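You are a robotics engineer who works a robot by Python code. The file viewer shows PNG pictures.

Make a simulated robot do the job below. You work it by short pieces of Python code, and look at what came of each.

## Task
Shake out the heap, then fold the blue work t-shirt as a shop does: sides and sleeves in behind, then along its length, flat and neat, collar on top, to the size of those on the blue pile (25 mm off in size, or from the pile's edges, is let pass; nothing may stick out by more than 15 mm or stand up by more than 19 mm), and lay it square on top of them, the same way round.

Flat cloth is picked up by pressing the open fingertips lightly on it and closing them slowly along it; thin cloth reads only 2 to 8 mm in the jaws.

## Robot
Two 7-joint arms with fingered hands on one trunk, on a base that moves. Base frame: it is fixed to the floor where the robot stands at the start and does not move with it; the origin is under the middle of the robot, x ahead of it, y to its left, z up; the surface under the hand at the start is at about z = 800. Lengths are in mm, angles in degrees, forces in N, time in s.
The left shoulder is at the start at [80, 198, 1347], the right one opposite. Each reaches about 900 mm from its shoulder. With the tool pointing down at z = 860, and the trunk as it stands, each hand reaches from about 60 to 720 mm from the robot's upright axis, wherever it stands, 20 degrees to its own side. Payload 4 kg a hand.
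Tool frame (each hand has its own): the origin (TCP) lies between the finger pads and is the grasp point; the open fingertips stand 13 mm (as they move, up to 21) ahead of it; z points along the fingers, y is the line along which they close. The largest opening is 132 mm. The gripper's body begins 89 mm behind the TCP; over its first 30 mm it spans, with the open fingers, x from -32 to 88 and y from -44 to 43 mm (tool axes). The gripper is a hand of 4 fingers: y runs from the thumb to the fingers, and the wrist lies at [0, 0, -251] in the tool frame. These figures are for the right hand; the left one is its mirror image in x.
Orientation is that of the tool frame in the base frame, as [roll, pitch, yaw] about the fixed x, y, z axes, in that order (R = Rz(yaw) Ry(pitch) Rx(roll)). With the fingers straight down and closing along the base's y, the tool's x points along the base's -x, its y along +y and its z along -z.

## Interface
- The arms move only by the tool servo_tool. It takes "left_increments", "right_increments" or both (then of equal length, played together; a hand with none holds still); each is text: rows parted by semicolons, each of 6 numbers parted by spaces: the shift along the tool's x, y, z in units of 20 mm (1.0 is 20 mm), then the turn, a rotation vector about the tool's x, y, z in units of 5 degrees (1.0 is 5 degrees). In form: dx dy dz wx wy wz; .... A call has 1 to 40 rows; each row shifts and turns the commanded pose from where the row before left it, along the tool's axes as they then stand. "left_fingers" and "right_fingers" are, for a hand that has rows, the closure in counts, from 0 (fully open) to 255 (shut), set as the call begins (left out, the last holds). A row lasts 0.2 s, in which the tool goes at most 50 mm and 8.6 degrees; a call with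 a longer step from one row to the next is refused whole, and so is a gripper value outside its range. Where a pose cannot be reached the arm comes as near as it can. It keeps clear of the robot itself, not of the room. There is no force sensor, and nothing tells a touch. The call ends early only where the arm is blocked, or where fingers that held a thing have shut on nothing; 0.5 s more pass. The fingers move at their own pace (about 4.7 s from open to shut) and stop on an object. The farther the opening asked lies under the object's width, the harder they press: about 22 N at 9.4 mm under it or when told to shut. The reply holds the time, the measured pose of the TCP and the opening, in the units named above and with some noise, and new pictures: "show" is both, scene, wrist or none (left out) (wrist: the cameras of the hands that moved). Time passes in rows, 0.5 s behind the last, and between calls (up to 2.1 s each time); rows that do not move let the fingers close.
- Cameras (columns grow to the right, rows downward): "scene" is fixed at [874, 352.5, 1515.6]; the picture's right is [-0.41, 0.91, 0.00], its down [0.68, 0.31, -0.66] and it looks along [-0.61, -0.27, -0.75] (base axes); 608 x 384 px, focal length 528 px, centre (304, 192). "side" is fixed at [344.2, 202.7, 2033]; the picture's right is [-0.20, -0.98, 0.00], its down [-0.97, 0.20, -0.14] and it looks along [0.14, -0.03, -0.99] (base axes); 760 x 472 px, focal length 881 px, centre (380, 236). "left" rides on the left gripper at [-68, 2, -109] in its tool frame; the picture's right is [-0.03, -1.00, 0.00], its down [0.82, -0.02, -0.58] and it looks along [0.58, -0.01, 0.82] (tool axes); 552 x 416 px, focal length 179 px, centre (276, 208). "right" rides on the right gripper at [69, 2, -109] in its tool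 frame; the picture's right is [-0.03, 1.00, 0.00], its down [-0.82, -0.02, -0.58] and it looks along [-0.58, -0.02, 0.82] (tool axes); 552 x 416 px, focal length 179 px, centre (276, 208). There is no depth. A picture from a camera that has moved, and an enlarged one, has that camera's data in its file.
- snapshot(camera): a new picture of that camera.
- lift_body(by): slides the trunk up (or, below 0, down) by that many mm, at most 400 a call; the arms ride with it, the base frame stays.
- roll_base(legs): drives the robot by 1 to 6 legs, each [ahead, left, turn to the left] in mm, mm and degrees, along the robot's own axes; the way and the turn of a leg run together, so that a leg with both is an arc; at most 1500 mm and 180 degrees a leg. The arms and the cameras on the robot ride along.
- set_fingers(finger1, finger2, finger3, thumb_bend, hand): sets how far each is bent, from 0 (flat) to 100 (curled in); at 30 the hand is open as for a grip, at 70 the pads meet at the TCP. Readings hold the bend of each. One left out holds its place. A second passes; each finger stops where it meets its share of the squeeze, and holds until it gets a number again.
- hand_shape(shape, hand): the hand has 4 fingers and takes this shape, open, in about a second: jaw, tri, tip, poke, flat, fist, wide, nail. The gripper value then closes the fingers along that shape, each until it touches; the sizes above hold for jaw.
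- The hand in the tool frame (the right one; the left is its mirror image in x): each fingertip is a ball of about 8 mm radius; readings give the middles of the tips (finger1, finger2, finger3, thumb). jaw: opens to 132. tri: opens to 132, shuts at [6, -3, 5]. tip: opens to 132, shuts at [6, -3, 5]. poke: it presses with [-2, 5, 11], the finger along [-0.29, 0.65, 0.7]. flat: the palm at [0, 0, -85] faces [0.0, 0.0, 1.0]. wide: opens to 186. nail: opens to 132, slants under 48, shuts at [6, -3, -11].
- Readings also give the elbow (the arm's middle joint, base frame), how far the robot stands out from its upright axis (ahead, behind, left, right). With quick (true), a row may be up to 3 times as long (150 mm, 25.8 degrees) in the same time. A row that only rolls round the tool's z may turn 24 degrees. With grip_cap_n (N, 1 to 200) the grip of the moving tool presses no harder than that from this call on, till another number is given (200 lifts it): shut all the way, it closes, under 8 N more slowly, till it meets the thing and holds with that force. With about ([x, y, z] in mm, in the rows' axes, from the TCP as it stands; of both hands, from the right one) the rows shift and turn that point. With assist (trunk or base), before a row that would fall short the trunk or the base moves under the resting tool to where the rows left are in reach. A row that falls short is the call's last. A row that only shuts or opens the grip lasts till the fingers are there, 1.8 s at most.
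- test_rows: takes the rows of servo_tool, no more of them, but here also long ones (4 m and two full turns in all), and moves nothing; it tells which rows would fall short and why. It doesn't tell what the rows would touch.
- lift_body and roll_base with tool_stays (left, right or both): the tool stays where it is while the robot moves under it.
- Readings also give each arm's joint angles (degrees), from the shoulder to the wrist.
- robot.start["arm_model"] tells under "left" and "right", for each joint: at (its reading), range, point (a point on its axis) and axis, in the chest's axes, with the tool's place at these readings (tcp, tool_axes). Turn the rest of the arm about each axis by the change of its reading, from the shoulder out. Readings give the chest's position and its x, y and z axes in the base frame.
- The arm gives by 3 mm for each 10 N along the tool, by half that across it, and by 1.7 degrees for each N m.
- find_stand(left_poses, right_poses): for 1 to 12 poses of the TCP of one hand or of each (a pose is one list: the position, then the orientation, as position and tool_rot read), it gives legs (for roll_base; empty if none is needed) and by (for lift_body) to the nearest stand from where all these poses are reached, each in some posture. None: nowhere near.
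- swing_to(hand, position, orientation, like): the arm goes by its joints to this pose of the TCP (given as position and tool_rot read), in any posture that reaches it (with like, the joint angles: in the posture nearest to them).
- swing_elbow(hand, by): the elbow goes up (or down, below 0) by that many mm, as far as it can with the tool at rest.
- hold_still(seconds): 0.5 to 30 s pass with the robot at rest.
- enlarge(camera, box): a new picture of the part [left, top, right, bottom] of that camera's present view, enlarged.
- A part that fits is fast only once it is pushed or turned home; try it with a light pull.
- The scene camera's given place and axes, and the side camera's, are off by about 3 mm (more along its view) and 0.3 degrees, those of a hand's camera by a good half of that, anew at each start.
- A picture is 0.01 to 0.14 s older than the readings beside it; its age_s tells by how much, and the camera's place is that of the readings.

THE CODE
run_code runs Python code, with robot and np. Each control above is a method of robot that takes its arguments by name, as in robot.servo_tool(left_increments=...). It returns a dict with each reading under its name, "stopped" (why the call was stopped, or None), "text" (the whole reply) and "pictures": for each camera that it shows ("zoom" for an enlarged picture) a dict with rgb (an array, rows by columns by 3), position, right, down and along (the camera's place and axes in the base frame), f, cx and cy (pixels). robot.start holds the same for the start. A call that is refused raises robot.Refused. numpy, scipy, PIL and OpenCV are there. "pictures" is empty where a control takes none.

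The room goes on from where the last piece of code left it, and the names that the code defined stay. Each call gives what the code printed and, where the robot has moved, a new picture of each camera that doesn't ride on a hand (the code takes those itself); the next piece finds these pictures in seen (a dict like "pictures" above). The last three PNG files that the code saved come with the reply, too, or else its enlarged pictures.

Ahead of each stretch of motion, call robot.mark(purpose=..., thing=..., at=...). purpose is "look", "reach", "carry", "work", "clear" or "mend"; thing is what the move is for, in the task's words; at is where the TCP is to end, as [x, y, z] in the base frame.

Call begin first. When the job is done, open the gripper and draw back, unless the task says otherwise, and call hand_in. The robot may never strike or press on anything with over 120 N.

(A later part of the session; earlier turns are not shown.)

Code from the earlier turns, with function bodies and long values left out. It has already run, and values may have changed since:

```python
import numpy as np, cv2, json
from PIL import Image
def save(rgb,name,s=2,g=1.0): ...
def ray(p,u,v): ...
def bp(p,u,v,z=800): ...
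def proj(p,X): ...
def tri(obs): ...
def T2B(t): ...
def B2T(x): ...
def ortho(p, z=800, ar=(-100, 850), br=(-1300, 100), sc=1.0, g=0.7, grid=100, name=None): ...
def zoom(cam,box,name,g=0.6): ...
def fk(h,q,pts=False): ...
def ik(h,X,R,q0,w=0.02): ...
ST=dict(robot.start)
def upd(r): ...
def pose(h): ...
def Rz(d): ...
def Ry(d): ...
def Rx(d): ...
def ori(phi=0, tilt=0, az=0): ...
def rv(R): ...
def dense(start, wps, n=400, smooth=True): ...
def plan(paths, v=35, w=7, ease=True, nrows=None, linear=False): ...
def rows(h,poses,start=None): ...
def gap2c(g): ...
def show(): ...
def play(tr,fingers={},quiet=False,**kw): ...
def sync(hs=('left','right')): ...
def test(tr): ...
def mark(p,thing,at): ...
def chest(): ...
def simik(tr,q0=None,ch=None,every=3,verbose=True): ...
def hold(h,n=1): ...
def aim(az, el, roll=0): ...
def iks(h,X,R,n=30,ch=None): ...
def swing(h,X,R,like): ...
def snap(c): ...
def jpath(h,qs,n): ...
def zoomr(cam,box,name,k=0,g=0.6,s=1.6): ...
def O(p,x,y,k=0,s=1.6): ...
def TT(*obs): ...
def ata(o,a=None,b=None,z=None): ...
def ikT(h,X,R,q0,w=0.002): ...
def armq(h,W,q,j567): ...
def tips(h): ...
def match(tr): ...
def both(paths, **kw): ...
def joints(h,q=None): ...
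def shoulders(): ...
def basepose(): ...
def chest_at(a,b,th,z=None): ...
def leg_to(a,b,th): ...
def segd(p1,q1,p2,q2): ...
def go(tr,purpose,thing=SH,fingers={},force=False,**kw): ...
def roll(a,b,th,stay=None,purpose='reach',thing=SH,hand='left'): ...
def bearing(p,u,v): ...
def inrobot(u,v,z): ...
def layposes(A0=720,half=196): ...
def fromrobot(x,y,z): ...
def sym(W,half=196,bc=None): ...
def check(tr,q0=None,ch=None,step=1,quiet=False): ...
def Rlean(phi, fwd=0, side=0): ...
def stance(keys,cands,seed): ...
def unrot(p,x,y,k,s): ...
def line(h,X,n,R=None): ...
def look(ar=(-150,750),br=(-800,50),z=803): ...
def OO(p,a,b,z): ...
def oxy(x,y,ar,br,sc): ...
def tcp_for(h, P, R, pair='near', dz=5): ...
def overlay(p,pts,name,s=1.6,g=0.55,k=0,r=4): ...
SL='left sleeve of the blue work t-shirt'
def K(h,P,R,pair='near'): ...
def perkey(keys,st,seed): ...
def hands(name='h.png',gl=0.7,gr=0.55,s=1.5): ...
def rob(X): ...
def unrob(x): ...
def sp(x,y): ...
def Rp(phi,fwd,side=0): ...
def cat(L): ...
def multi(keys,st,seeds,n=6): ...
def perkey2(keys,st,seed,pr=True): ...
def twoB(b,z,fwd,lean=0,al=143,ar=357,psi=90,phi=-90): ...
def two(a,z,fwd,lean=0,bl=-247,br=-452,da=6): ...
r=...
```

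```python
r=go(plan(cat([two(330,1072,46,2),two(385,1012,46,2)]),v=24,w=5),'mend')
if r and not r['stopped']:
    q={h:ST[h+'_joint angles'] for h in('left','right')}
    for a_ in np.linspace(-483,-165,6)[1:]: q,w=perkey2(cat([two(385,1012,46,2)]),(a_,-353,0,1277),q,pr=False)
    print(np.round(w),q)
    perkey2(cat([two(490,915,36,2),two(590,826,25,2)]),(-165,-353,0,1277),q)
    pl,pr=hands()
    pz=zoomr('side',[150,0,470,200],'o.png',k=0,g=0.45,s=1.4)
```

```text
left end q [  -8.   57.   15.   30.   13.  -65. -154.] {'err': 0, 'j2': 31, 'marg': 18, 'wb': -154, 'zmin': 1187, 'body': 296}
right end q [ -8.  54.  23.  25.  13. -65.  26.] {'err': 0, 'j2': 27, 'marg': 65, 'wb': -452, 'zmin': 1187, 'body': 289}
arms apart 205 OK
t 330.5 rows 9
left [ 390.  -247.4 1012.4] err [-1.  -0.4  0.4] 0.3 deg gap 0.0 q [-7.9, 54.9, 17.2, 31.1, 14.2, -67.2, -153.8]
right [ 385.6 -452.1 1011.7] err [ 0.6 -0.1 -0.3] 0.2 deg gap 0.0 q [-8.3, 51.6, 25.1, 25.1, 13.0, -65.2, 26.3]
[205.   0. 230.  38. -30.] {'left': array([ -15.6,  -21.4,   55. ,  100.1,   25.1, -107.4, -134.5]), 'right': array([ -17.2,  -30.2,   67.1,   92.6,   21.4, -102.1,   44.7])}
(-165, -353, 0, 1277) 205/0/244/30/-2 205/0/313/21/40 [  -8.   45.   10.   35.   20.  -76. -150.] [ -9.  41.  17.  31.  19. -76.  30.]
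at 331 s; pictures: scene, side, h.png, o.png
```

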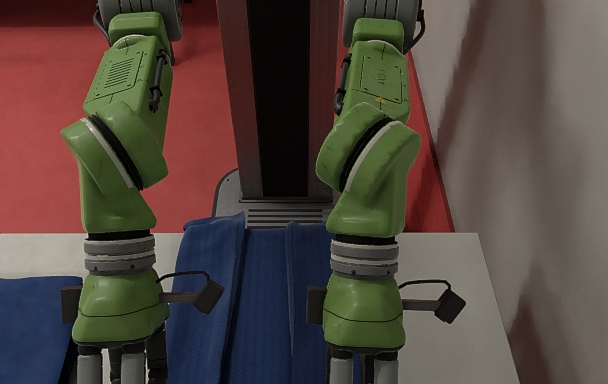

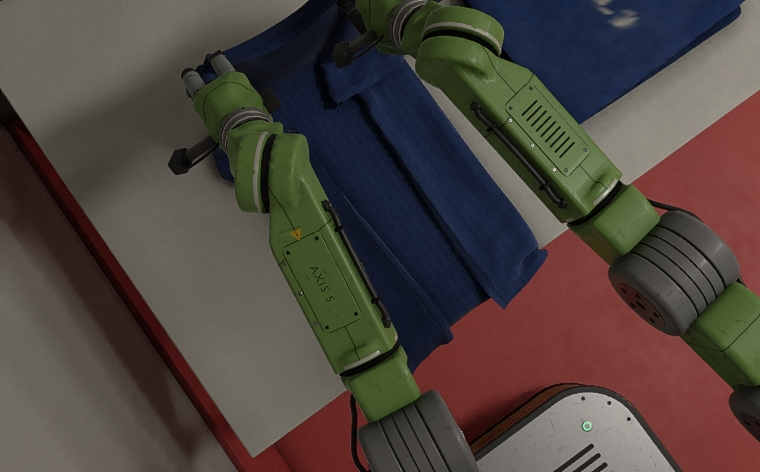

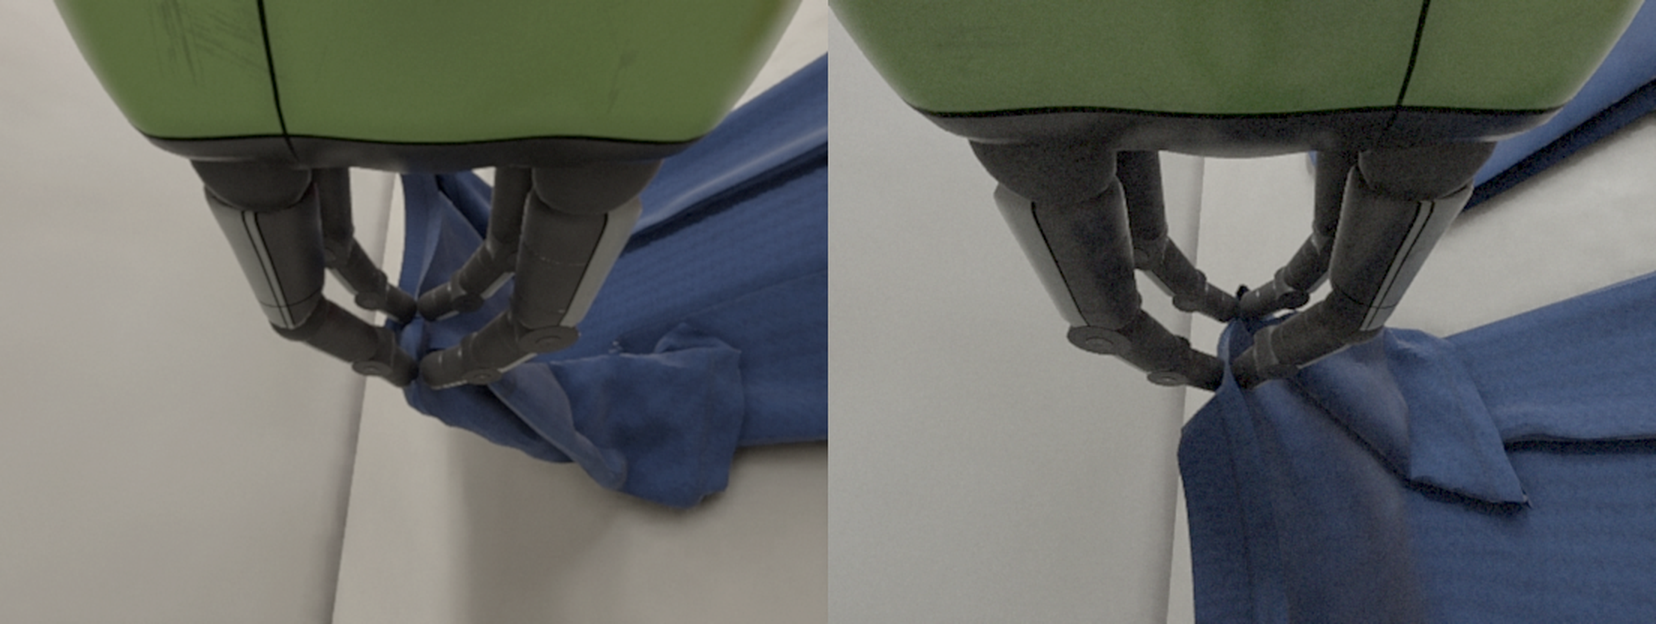

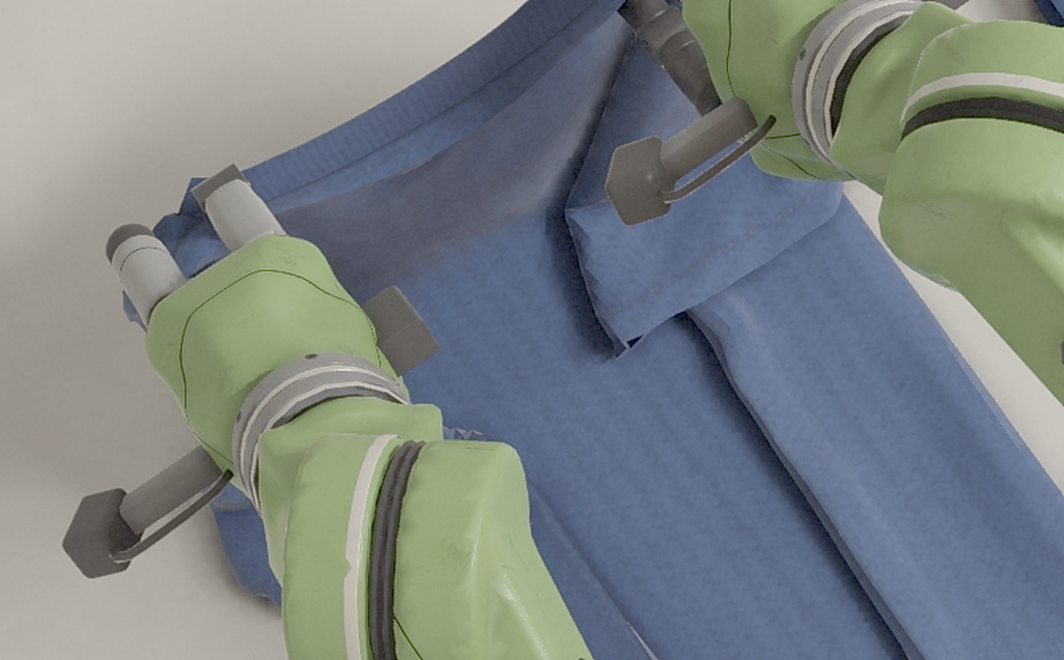

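```python
r=roll(-160,-353,0,stay='both',purpose='mend')
if not r['stopped']:
    r=go(plan(cat([two(490,918,36,2),two(565,855,27,2),two(594,826,20,2)]),v=24,w=5),'mend')
    pl,pr=hands()
    ps=snap('side');ortho(ps,z=808,ar=(-100,700),br=(-800,-50),sc=1.4,g=0.5,grid=50,name='o.png')
```

```text
leg [323.4, 1.1, 0.2] stopped None base [-154.3 -350.5    0. ] t 338.1
left [ 395.6 -248.  1012.9] err [ 4.6 -1.   0.9] 0.2 deg gap 0.0 q [-17.0, -25.5, 61.2, 98.2, 24.5, -107.8, -133.3]
right [ 391.3 -452.  1012.6] err [6.3 0.  0.6] 0.3 deg gap 0.0 q [-16.8, -35.1, 73.0, 91.4, 21.3, -101.2, 44.2]
left end q [  -8.   49.   12.   26.   22.  -80. -149.] {'err': 0, 'j2': -24, 'marg': 23, 'wb': -134, 'zmin': 1003, 'body': 230}
right end q [ -8.  45.  20.  22.  22. -80.  31.] {'err': 0, 'j2': -33, 'marg': 63, 'wb': -452, 'zmin': 1021, 'body': 230}
arms apart 204 OK
t 341.8 rows 14
left [ 600.4 -247.   825.8] err [ 0.4  0.  -0.2] 0.1 deg gap 0.0 q [-8.5, 45.8, 16.6, 26.3, 22.2, -81.0, -148.5]
right [ 594.8 -452.1  826.4] err [ 0.8 -0.1  0.4] 0.4 deg gap 0.0 q [-8.4, 42.2, 24.8, 20.8, 21.7, -80.1, 30.9]
at 342 s; pictures: scene, side, h.png, o.png
```

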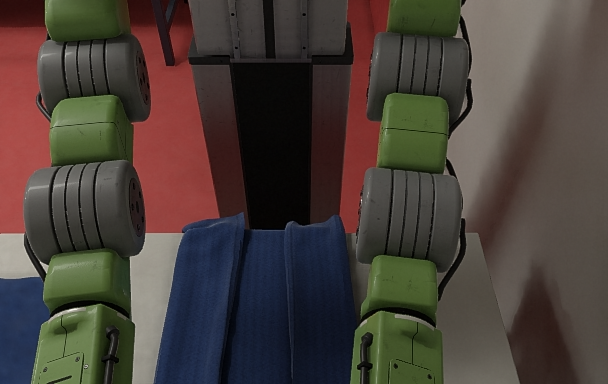

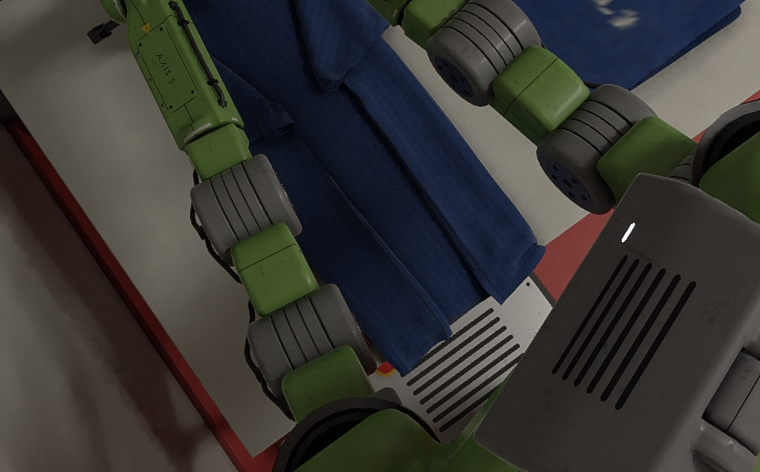

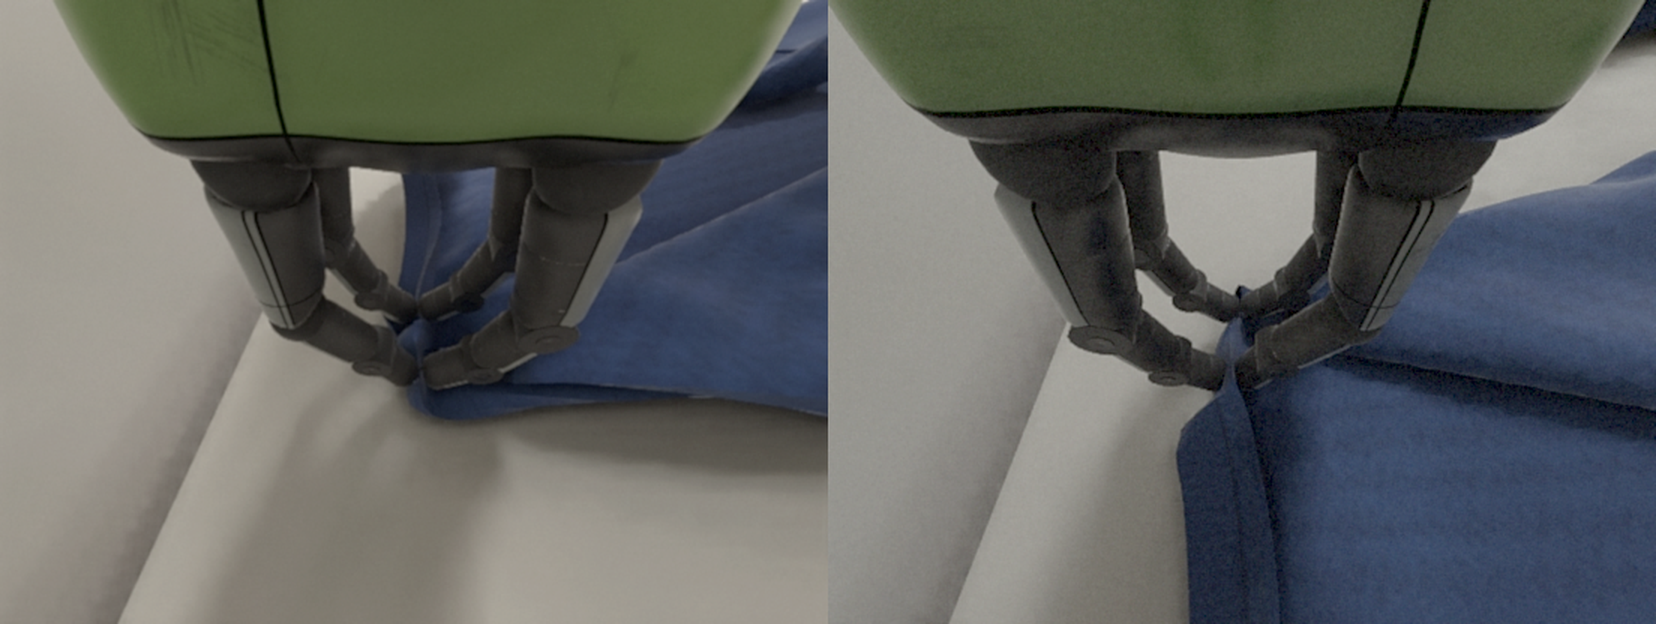

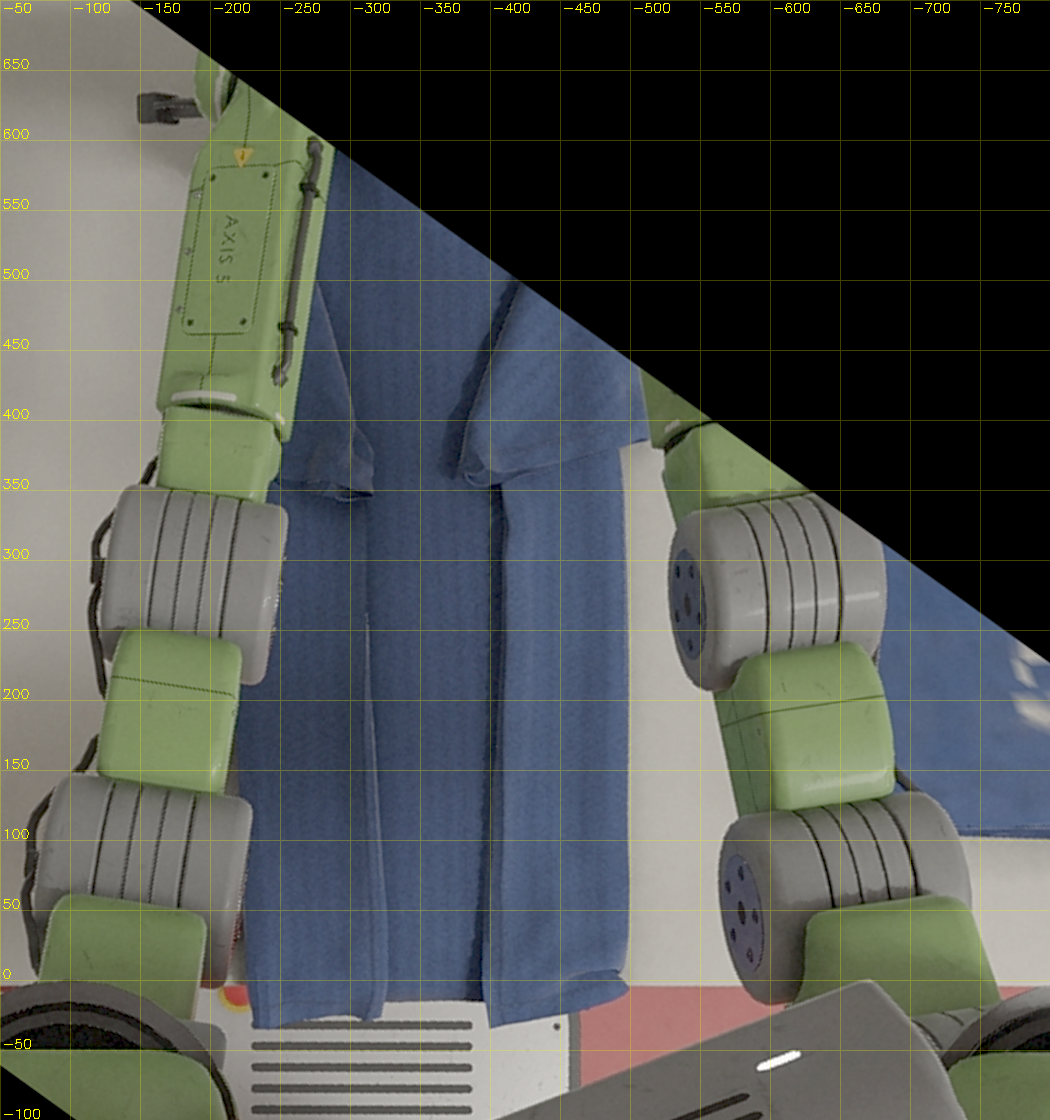

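```python
k=two(604,826,12,2)
t={h:line(h,k[h][0],6,k[h][1]) for h in k}
check(t)
r=go(t,'clear',fingers={'left':gap2c(36),'right':gap2c(36)})
if r:
    t=both({'left':[((612,-247,850),Rp(92,16,-2)),((560,-232,915),Rp(120,18,-4)),((430,-200,935),Rlean(180,18,-10))],
            'right':[((606,-452,850),Rp(-88,16,2)),((560,-470,915),Rp(-60,18,4)),((430,-500,935),Rlean(0,18,10))]},v=30,w=8)
    r=go(t,'reach',thing='sleeves of the blue work t-shirt')
    pl,pr=hands()
    i1=ortho(pl,z=815,ar=(300,700),br=(-360,-130),sc=2.6,g=0.6,grid=50)
    i2=ortho(pr,z=815,ar=(300,700),br=(-590,-360),sc=2.6,g=0.55,grid=50)
    Image.fromarray(np.hstack([i1,i2])).save('o.png')
```

```text
left end q [  -8.   72.  -12.   19.   22.  -77. -151.] {'err': 12, 'j2': 51, 'marg': 21, 'wb': -153, 'zmin': 1064, 'body': 329}
right end q [ -8.  72. -12.  19.  22. -78.  30.] {'err': 8, 'j2': 47, 'marg': 85, 'wb': -452, 'zmin': 1064, 'body': 324}
arms apart 205 NOT OK
left end q [  -8.   72.  -12.   19.   22.  -77. -151.] {'err': 12, 'j2': 51, 'marg': 21, 'wb': -153, 'zmin': 1064, 'body': 329}
right end q [ -8.  72. -12.  19.  22. -78.  30.] {'err': 8, 'j2': 47, 'marg': 85, 'wb': -452, 'zmin': 1064, 'body': 324}
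arms apart 205 NOT OK
NOT RUN
at 342 s; pictures: scene, side
```

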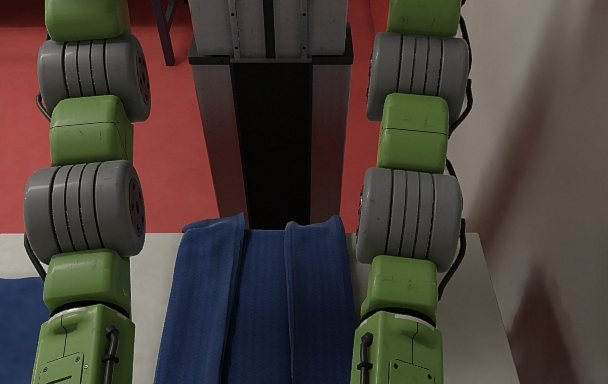

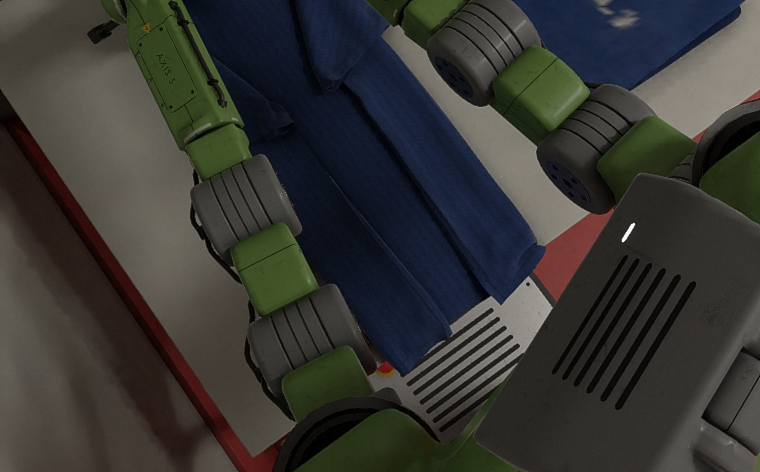

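```python
k=two(603,831,21,2)
t={h:line(h,k[h][0],6,k[h][1]) for h in k}
r=go(t,'clear',fingers={'left':gap2c(36),'right':gap2c(36)})
if r:
    t=both({'left':[((612,-247,855),Rp(92,22,-2)),((560,-232,915),Rp(120,20,-4)),((430,-200,935),Rlean(180,18,-10))],
            'right':[((606,-452,855),Rp(-88,22,2)),((560,-470,915),Rp(-60,20,4)),((430,-500,935),Rlean(0,18,10))]},v=30,w=8)
    r=go(t,'reach',thing='sleeves of the blue work t-shirt')
    pl,pr=hands()
    i1=ortho(pl,z=815,ar=(300,700),br=(-360,-130),sc=2.6,g=0.6,grid=50)
    i2=ortho(pr,z=815,ar=(300,700),br=(-590,-360),sc=2.6,g=0.55,grid=50)
    Image.fromarray(np.hstack([i1,i2])).save('o.png')
```

```text
left end q [  -8.   50.   13.   24.   21.  -78. -150.] {'err': 0, 'j2': 48, 'marg': 22, 'wb': -153, 'zmin': 1063, 'body': 323}
right end q [ -8.  46.  21.  20.  21. -78.  30.] {'err': 0, 'j2': 43, 'marg': 85, 'wb': -452, 'zmin': 1063, 'body': 318}
arms apart 205 OK
t 343.6 rows 6
left [ 610.2 -247.1  831. ] err [ 1.2 -0.1  0. ] 0.1 deg gap 37.8 q [-8.4, 48.6, 14.4, 25.0, 21.3, -79.0, -149.2]
right [ 603.8 -451.9  831. ] err [0.8 0.1 0. ] 0.6 deg gap 37.8 q [-8.4, 44.8, 22.5, 20.0, 21.0, -78.5, 30.3]
left end q [  -1.  -13.   82.   46.   49. -118.  -45.] {'err': 0, 'j2': -13, 'marg': 23, 'wb': -152, 'zmin': 1073, 'body': 225}
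right end q [  -1.   -8.   68.   60.   54. -127.  -39.] {'err': 0, 'j2': -8, 'marg': 37, 'wb': -452, 'zmin': 1050, 'body': 235}
arms apart 205 OK
t 348.2 rows 15
left [ 431.3 -200.   934.4] err [ 1.3  0.  -0.6] 0.1 deg gap 37.4 q [-1.0, -13.0, 81.7, 45.7, 48.9, -117.9, -45.3]
right [ 430.6 -500.4  935.3] err [ 0.6 -0.4  0.3] 0.3 deg gap 36.4 q [-0.6, -8.0, 68.6, 59.1, 54.2, -126.5, -39.9]
at 348 s; pictures: scene, side, h.png, o.png
```

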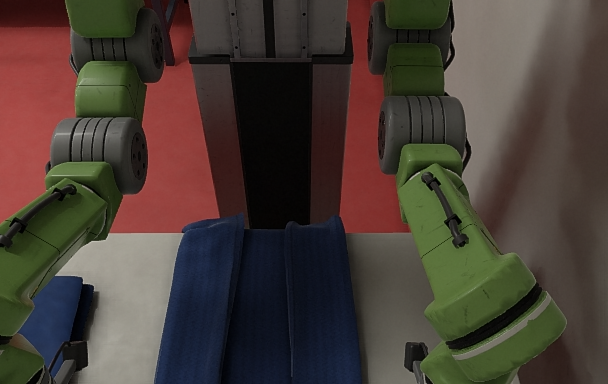

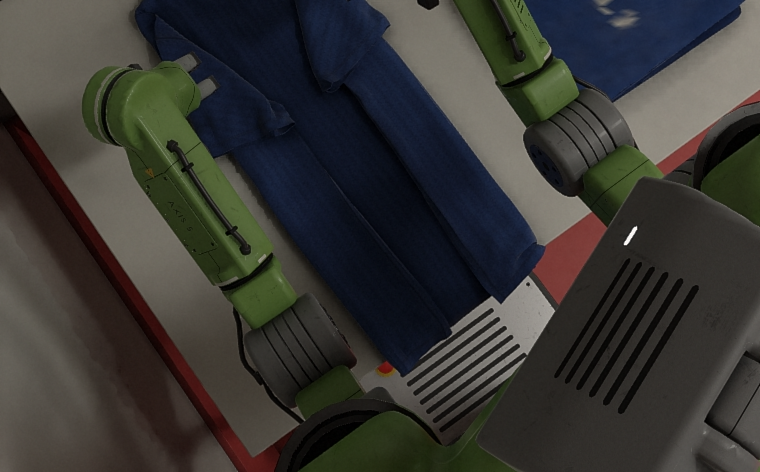

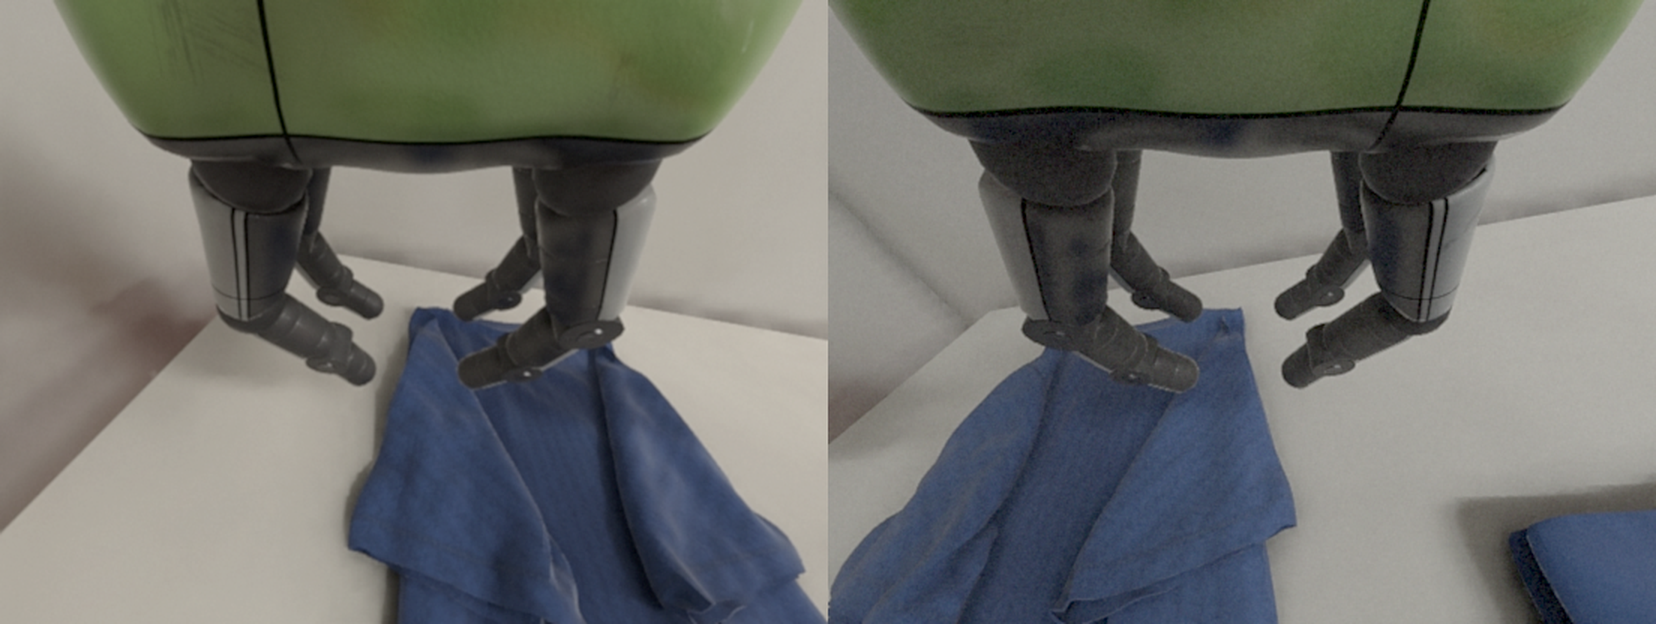

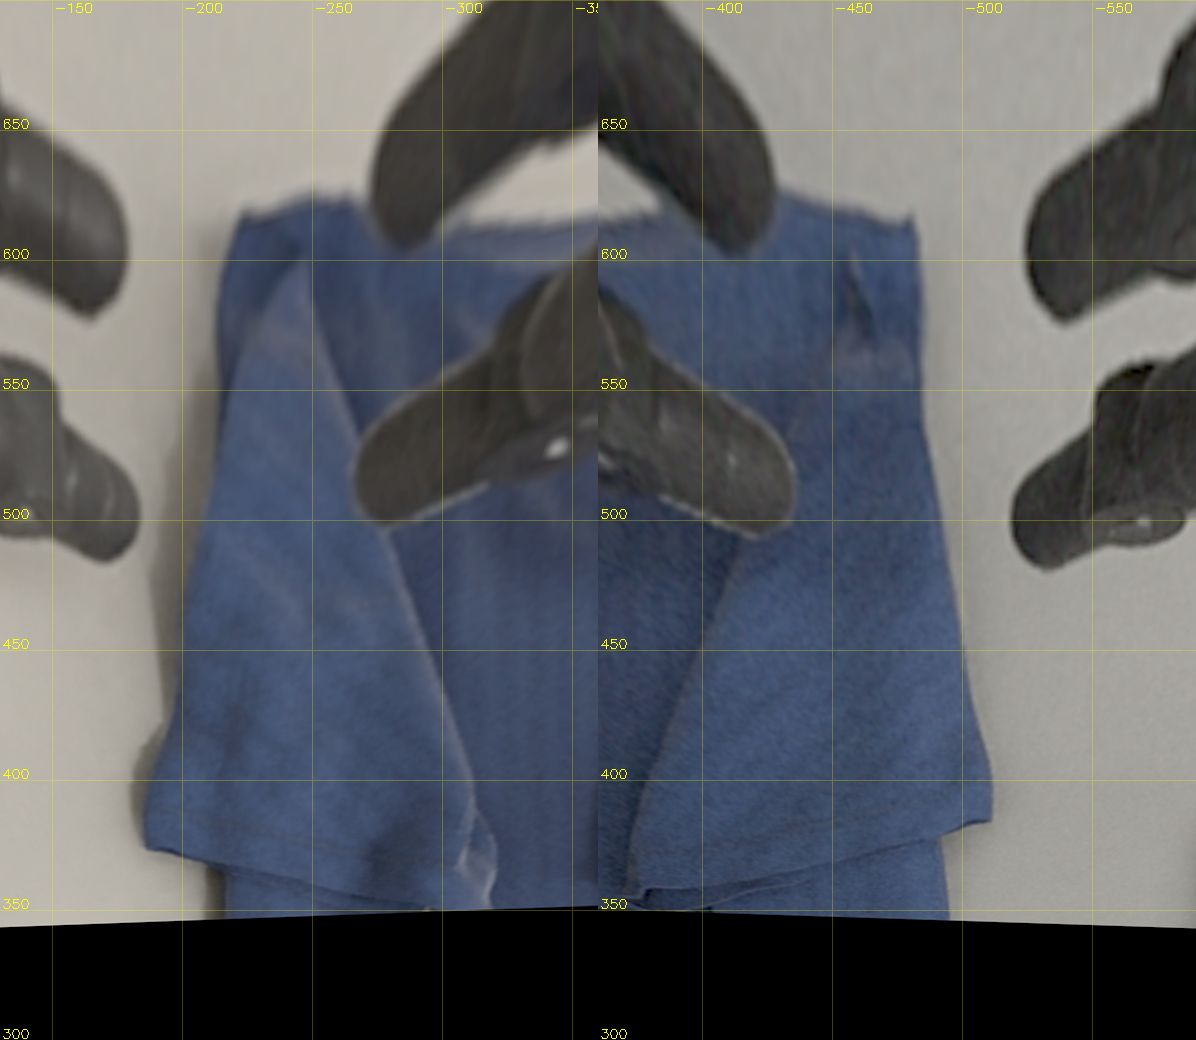

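```python
pzl=zoomr('left',[130,150,300,235],'l.png',k=2,g=0.55,s=1.8)
pzr=zoomr('right',[250,150,420,235],'r.png',k=2,g=0.5,s=1.8)
pz=robot.enlarge(camera='side',box=[120,0,420,200])['pictures']['zoom']
ortho(pz,z=818,ar=(300,650),br=(-530,-170),sc=3.0,g=0.45,grid=50,name='o.png')
```

```text
at 348 s; pictures: l.png, r.png, o.png
```

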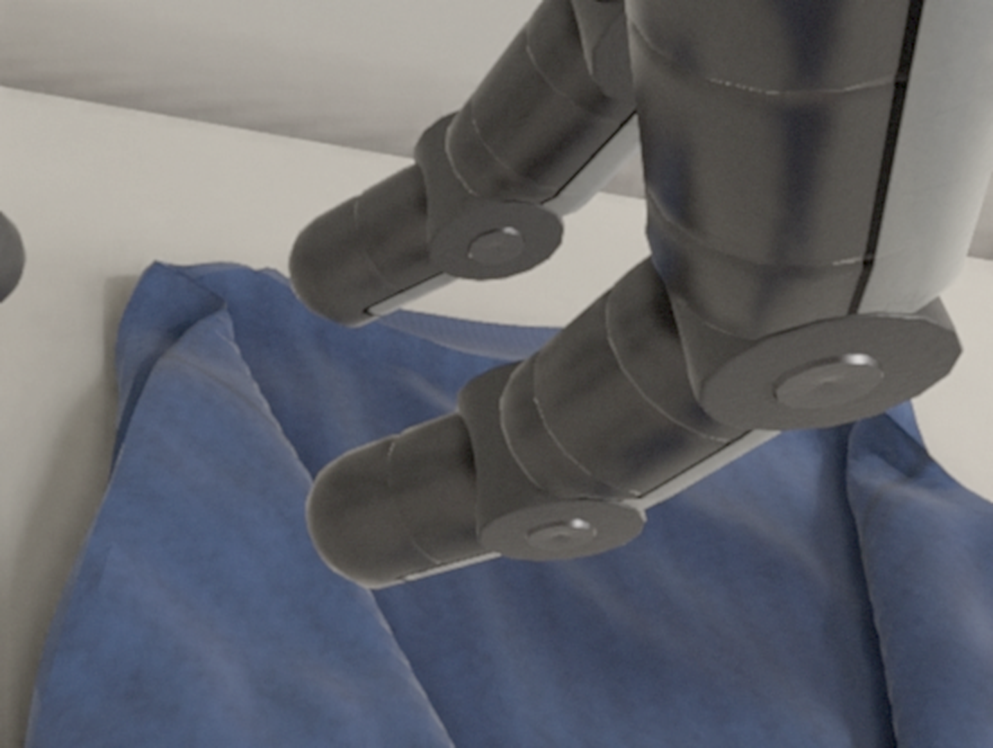

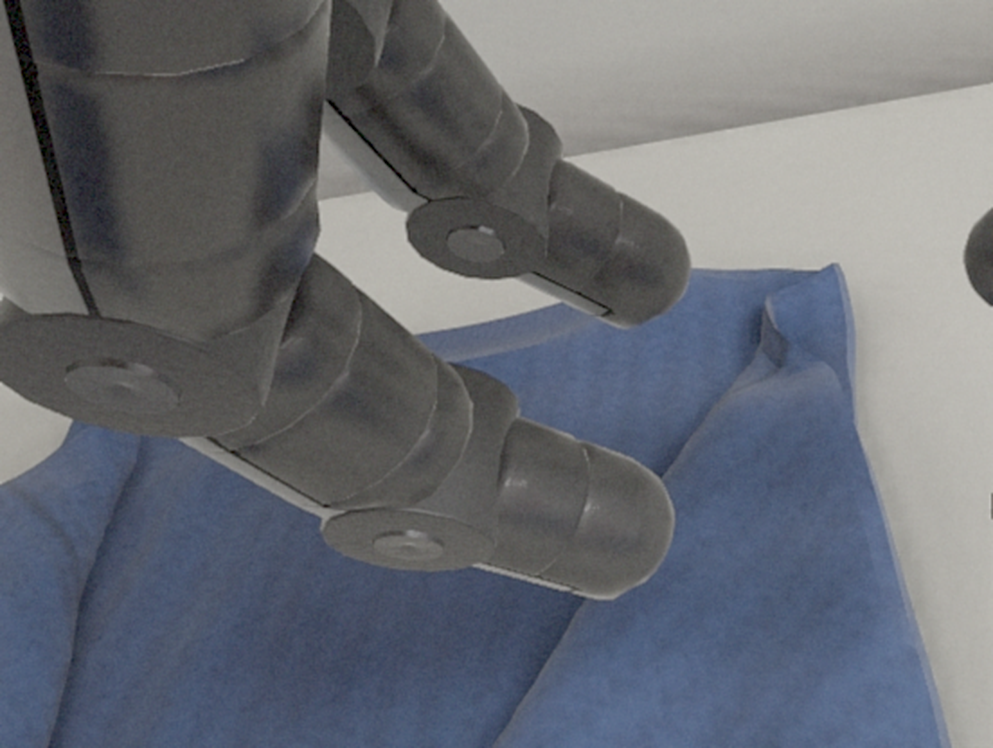

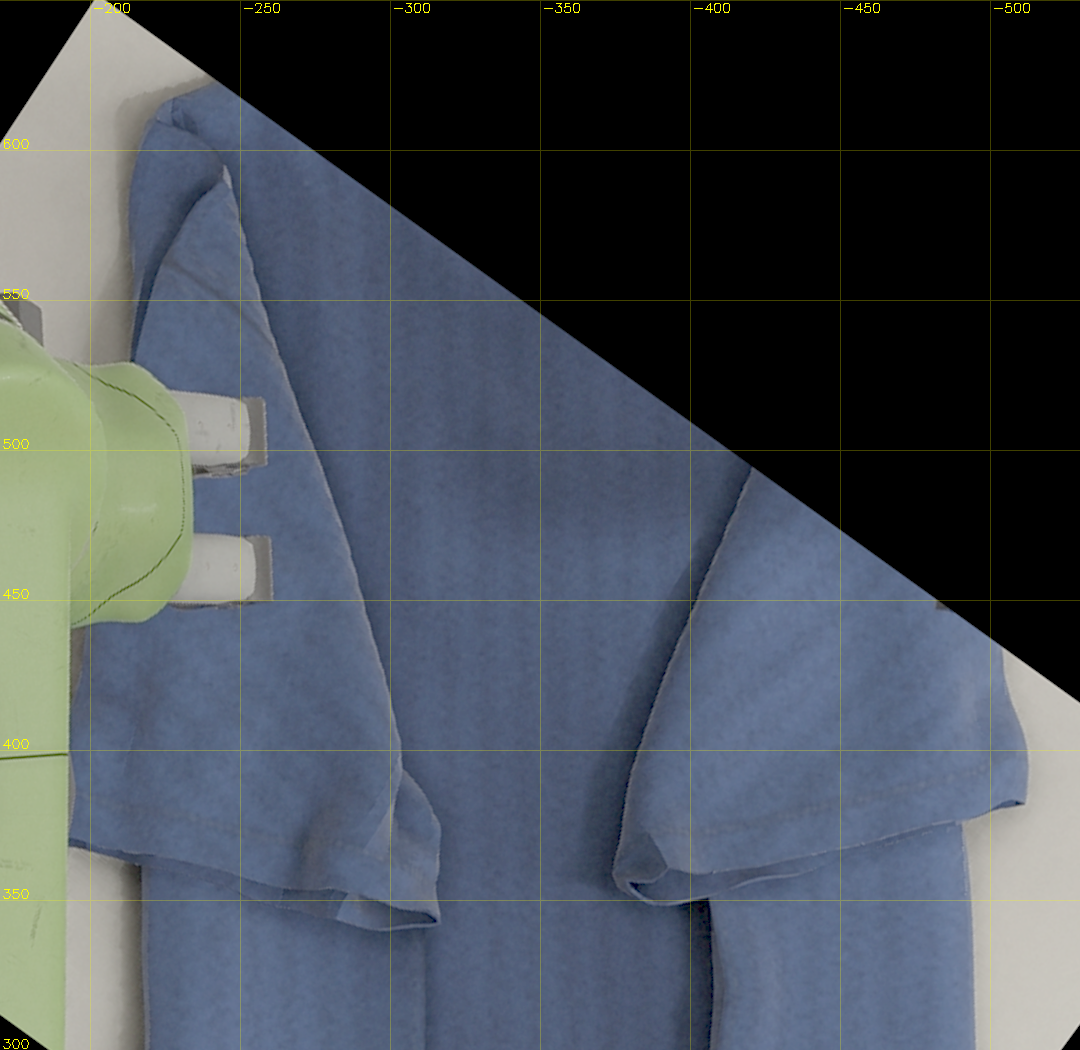

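```python
pzl=zoomr('left',[0,0,340,130],'l.png',k=2,g=0.55,s=2.2)
pzr=zoomr('right',[212,0,552,130],'r.png',k=2,g=0.5,s=2.2)
```

```text
at 348 s; pictures: l.png, r.png
```

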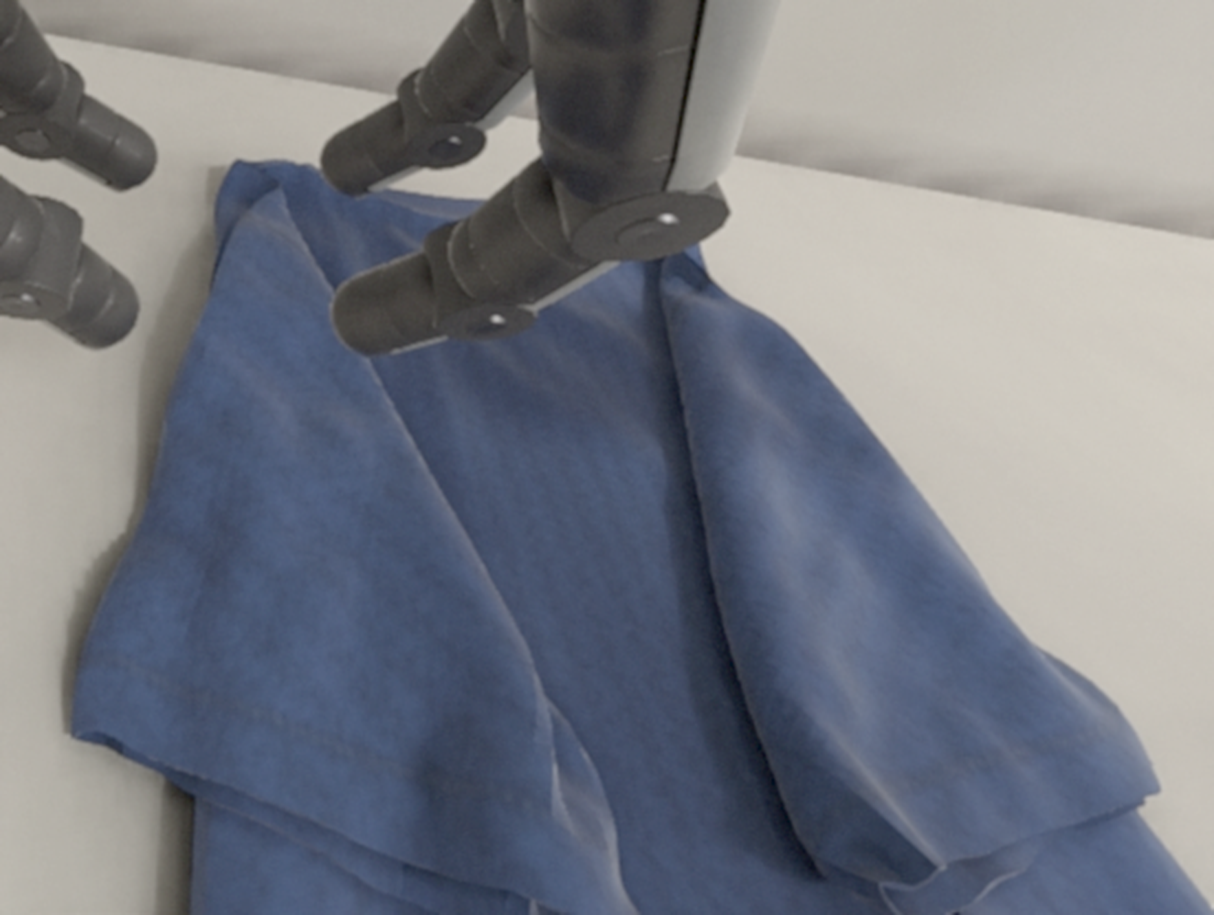

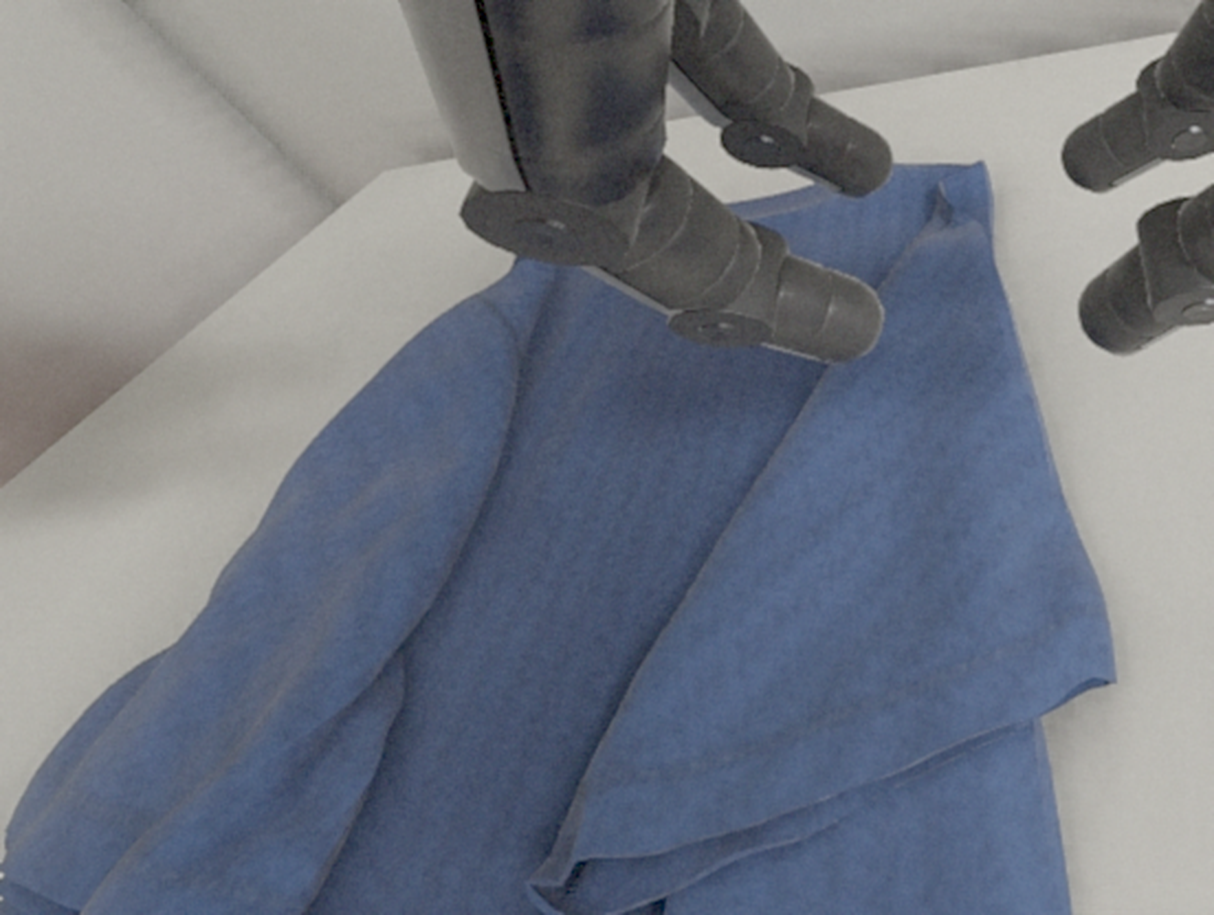

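```python
L=lambda x,y:O(pzl,x,y,2,2.2);Rr=lambda x,y:O(pzr,x,y,2,2.2)
S=lambda x,y:OO(pz,*oxy(x,y,(300,650),(-530,-170),3.0),818)
print('R top corner',TT(L(1158,793),Rr(1114,682)),TT(S(1026,803),Rr(1114,682)),TT(S(1026,803),L(1158,793)))
print('R hinge top end',TT(L(943,867),Rr(585,860)),TT(S(668,868),L(943,867)))
print('R hinge tip',TT(L(880,886),Rr(530,882)))
print('L junction',TT(L(545,695),Rr(402,652)),TT(S(401,768),Rr(402,652)))
print('L corner',ata(L(72,736),z=812),ata(L(72,736),z=820))
print('L sh peak',TT(L(281,190),S(226,168)))
print('R stitch mid',TT(L(890,785),Rr(600,770)))
print(B2T(pzl['position']),B2T(pzr['position']))
```

```text
R top corner (array([ 384.1, -510.5,  806.7]), [[2.6, 4.3], [-0.6, -4.7]]) (array([ 381.8, -510.9,  821.9]), [[-0.8, -0.7], [-0.5, -1.5]]) (array([ 384.7, -515.1,  803.9]), [[1.6, 2.9], [2.1, 4.1]])
R hinge top end (array([ 357.9, -390.7,  831.3]), [[-2.1, -4.1], [-1.2, 4.3]]) (array([ 358.2, -391. ,  830.6]), [[-1.0, -1.8], [-1.1, -3.5]])
R hinge tip (array([ 355.2, -375.8,  826.4]), [[-1.4, -2.9], [-1.0, 3.0]])
L junction (array([ 394.5, -307.5,  825.6]), [[2.1, 15.7], [5.9, -14.6]]) (array([ 398. , -303.5,  822.4]), [[-4.9, -7.3], [3.8, -10.0]])
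L corner [ 374.1 -186.1  812. ] [ 372.5 -186.2  820. ]
L sh peak (array([ 593.6, -245.4,  818.7]), [[0.1, 0.1], [0.2, -0.0]])
R stitch mid (array([ 372. , -387.8,  832.8]), [[-1.1, -2.4], [-0.6, 2.5]])
[ 332.4 -188.  1017. ] [ 332.5 -513.5 1017.2]
at 348 s; pictures: none, as the robot has not moved
```

```python
Rq=Rlean(180,26,-10)
X0=tcp_for('left',(388,-192,816),Rq);X1=tcp_for('left',(388,-205,812.5),Rq);print(X0,X1)
t=both({'left':[(X0+[0,3,35],Rq),(X0,Rq)],'right':[((420,-590,925),Rlean(0,22,12))]},v=20,w=5)
r=go(t,'reach',thing=SL)
if r:
    print(tips('left'))
    pzl=zoomr('left',[190,60,360,240],'l0.png',k=2,g=0.55,s=1.4)
    pzr=zoomr('right',[380,0,552,150],'r0.png',k=2,g=0.5,s=1.6)
```

```text
[ 402.  -189.8  828.2] [ 402.  -202.8  824.7]
left end q [  0. -28.  69.  62.  37. -92. -61.] {'err': 0, 'j2': -29, 'marg': 47, 'wb': -148, 'zmin': 1018, 'body': 206}
right end q [  13.  -11.   66.   64.   58. -123.  -53.] {'err': 0, 'j2': -11, 'marg': 38, 'wb': -504, 'zmin': 1037, 'body': 223}
arms apart 306 OK
t 350.2 rows 8
left [ 403.2 -190.1  827.9] err [ 1.2 -0.3 -0.3] 0.1 deg gap 37.4 q [0.1, -28.3, 69.8, 60.7, 36.2, -90.6, -61.3]
right [ 421.2 -590.8  925.4] err [ 1.2 -0.8  0.4] 0.3 deg gap 36.4 q [13.3, -12.3, 67.4, 63.3, 58.3, -121.9, -53.9]
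[[ 389.5 -217.6  821.1]
 [ 422.1 -214.5  836.1]
 [ 421.8 -164.1  826.6]
 [ 389.4 -165.8  810.8]]
at 350 s; pictures: scene, side, l0.png, r0.png
```

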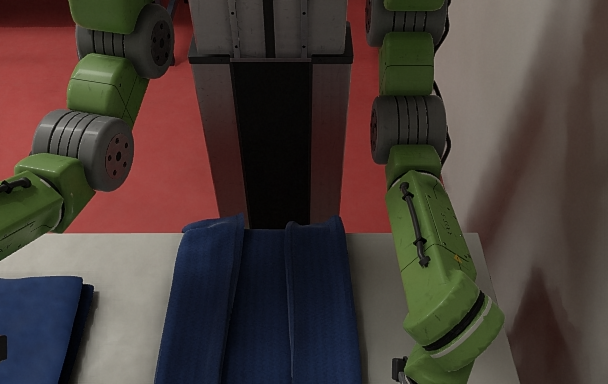

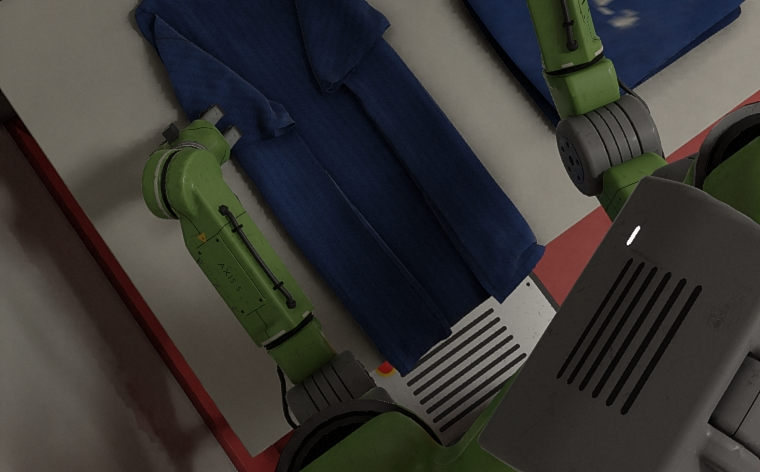

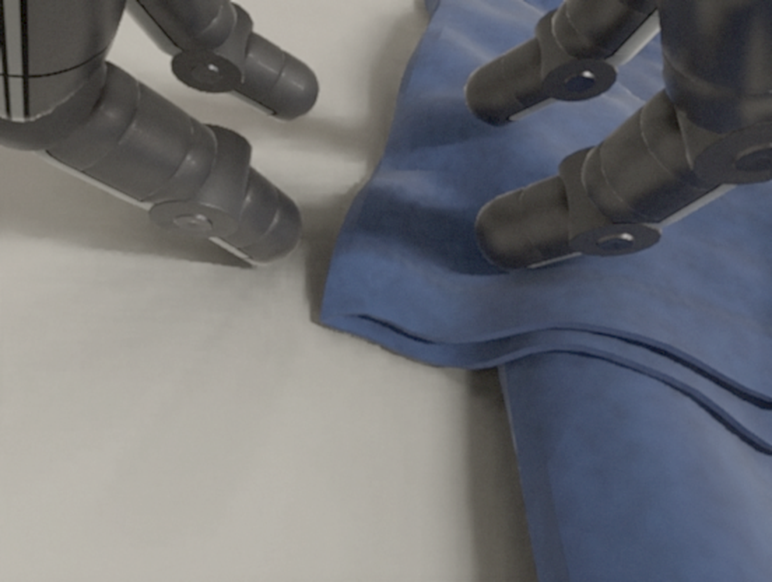

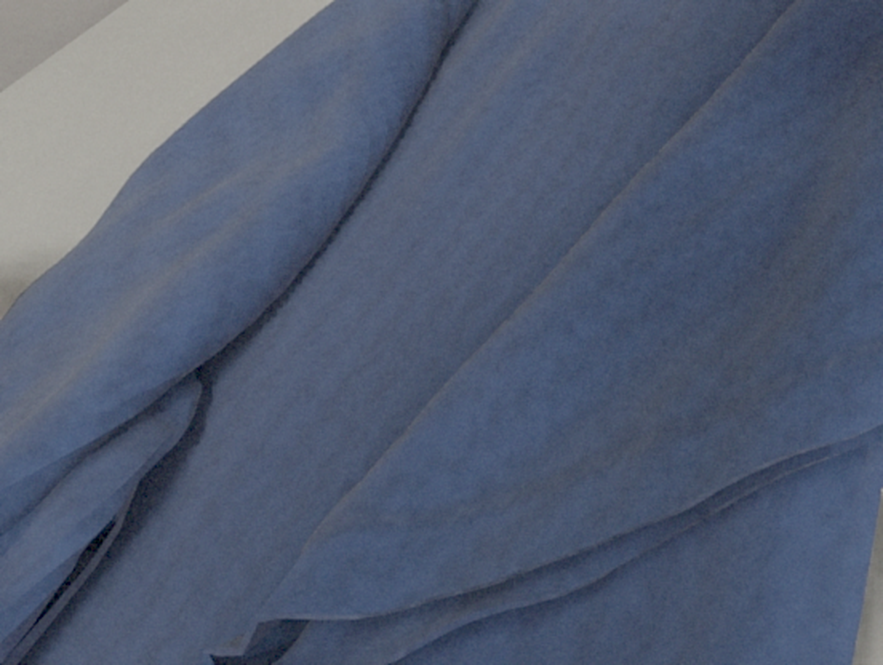

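```python
r=go({'left':line('left',X1,8)+[(X1,Rq)]},'reach',thing=SL,fingers={'left':255})
if r and not r['stopped']:
    pzl=zoomr('left',[190,60,360,240],'l0.png',k=2,g=0.55,s=1.4)
    kL=[K('left',(392,-212,852),Rlean(182,26,-9)),K('left',(404,-250,897),Rlean(190,25,-6)),K('left',(422,-305,917),Rlean(198,24,-2))]
    r=go(plan({'left':kL},v=20,w=5),'work',thing=SL)
    pl,pr=hands()
```

```text
left end q [ -2. -28.  69.  60.  35. -90. -60.] {'err': 0, 'j2': -28, 'marg': 74, 'wb': -151, 'zmin': 1021, 'body': 208}
arms apart 387 OK
t 352.6 rows 9
left [ 402.9 -202.6  824.4] err [ 0.9  0.3 -0.3] 0.1 deg gap 0.0 q [-1.8, -28.2, 69.4, 60.5, 35.0, -89.7, -59.8]
right [ 421.2 -590.8  925.3] err [ 1.2 -0.8  0.3] 0.3 deg gap 36.4 q [13.2, -12.3, 67.4, 63.3, 58.2, -121.9, -53.8]
left end q [ -19.  -12.   79.   45.   29. -108.  -19.] {'err': 0, 'j2': -28, 'marg': 56, 'wb': -140, 'zmin': 1023, 'body': 210}
arms apart 293 OK
t 355.5 rows 11
left [ 436.1 -299.6  928.1] err [ 0.5 -0.5 -0.2] 0.5 deg gap 0.0 q [-19.0, -12.5, 79.6, 45.3, 28.8, -108.1, -19.6]
right [ 421.1 -591.   925.4] err [ 1.1 -1.   0.4] 0.3 deg gap 36.4 q [13.2, -12.4, 67.4, 63.4, 58.2, -121.9, -53.8]
at 356 s; pictures: scene, side, l0.png, h.png
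```

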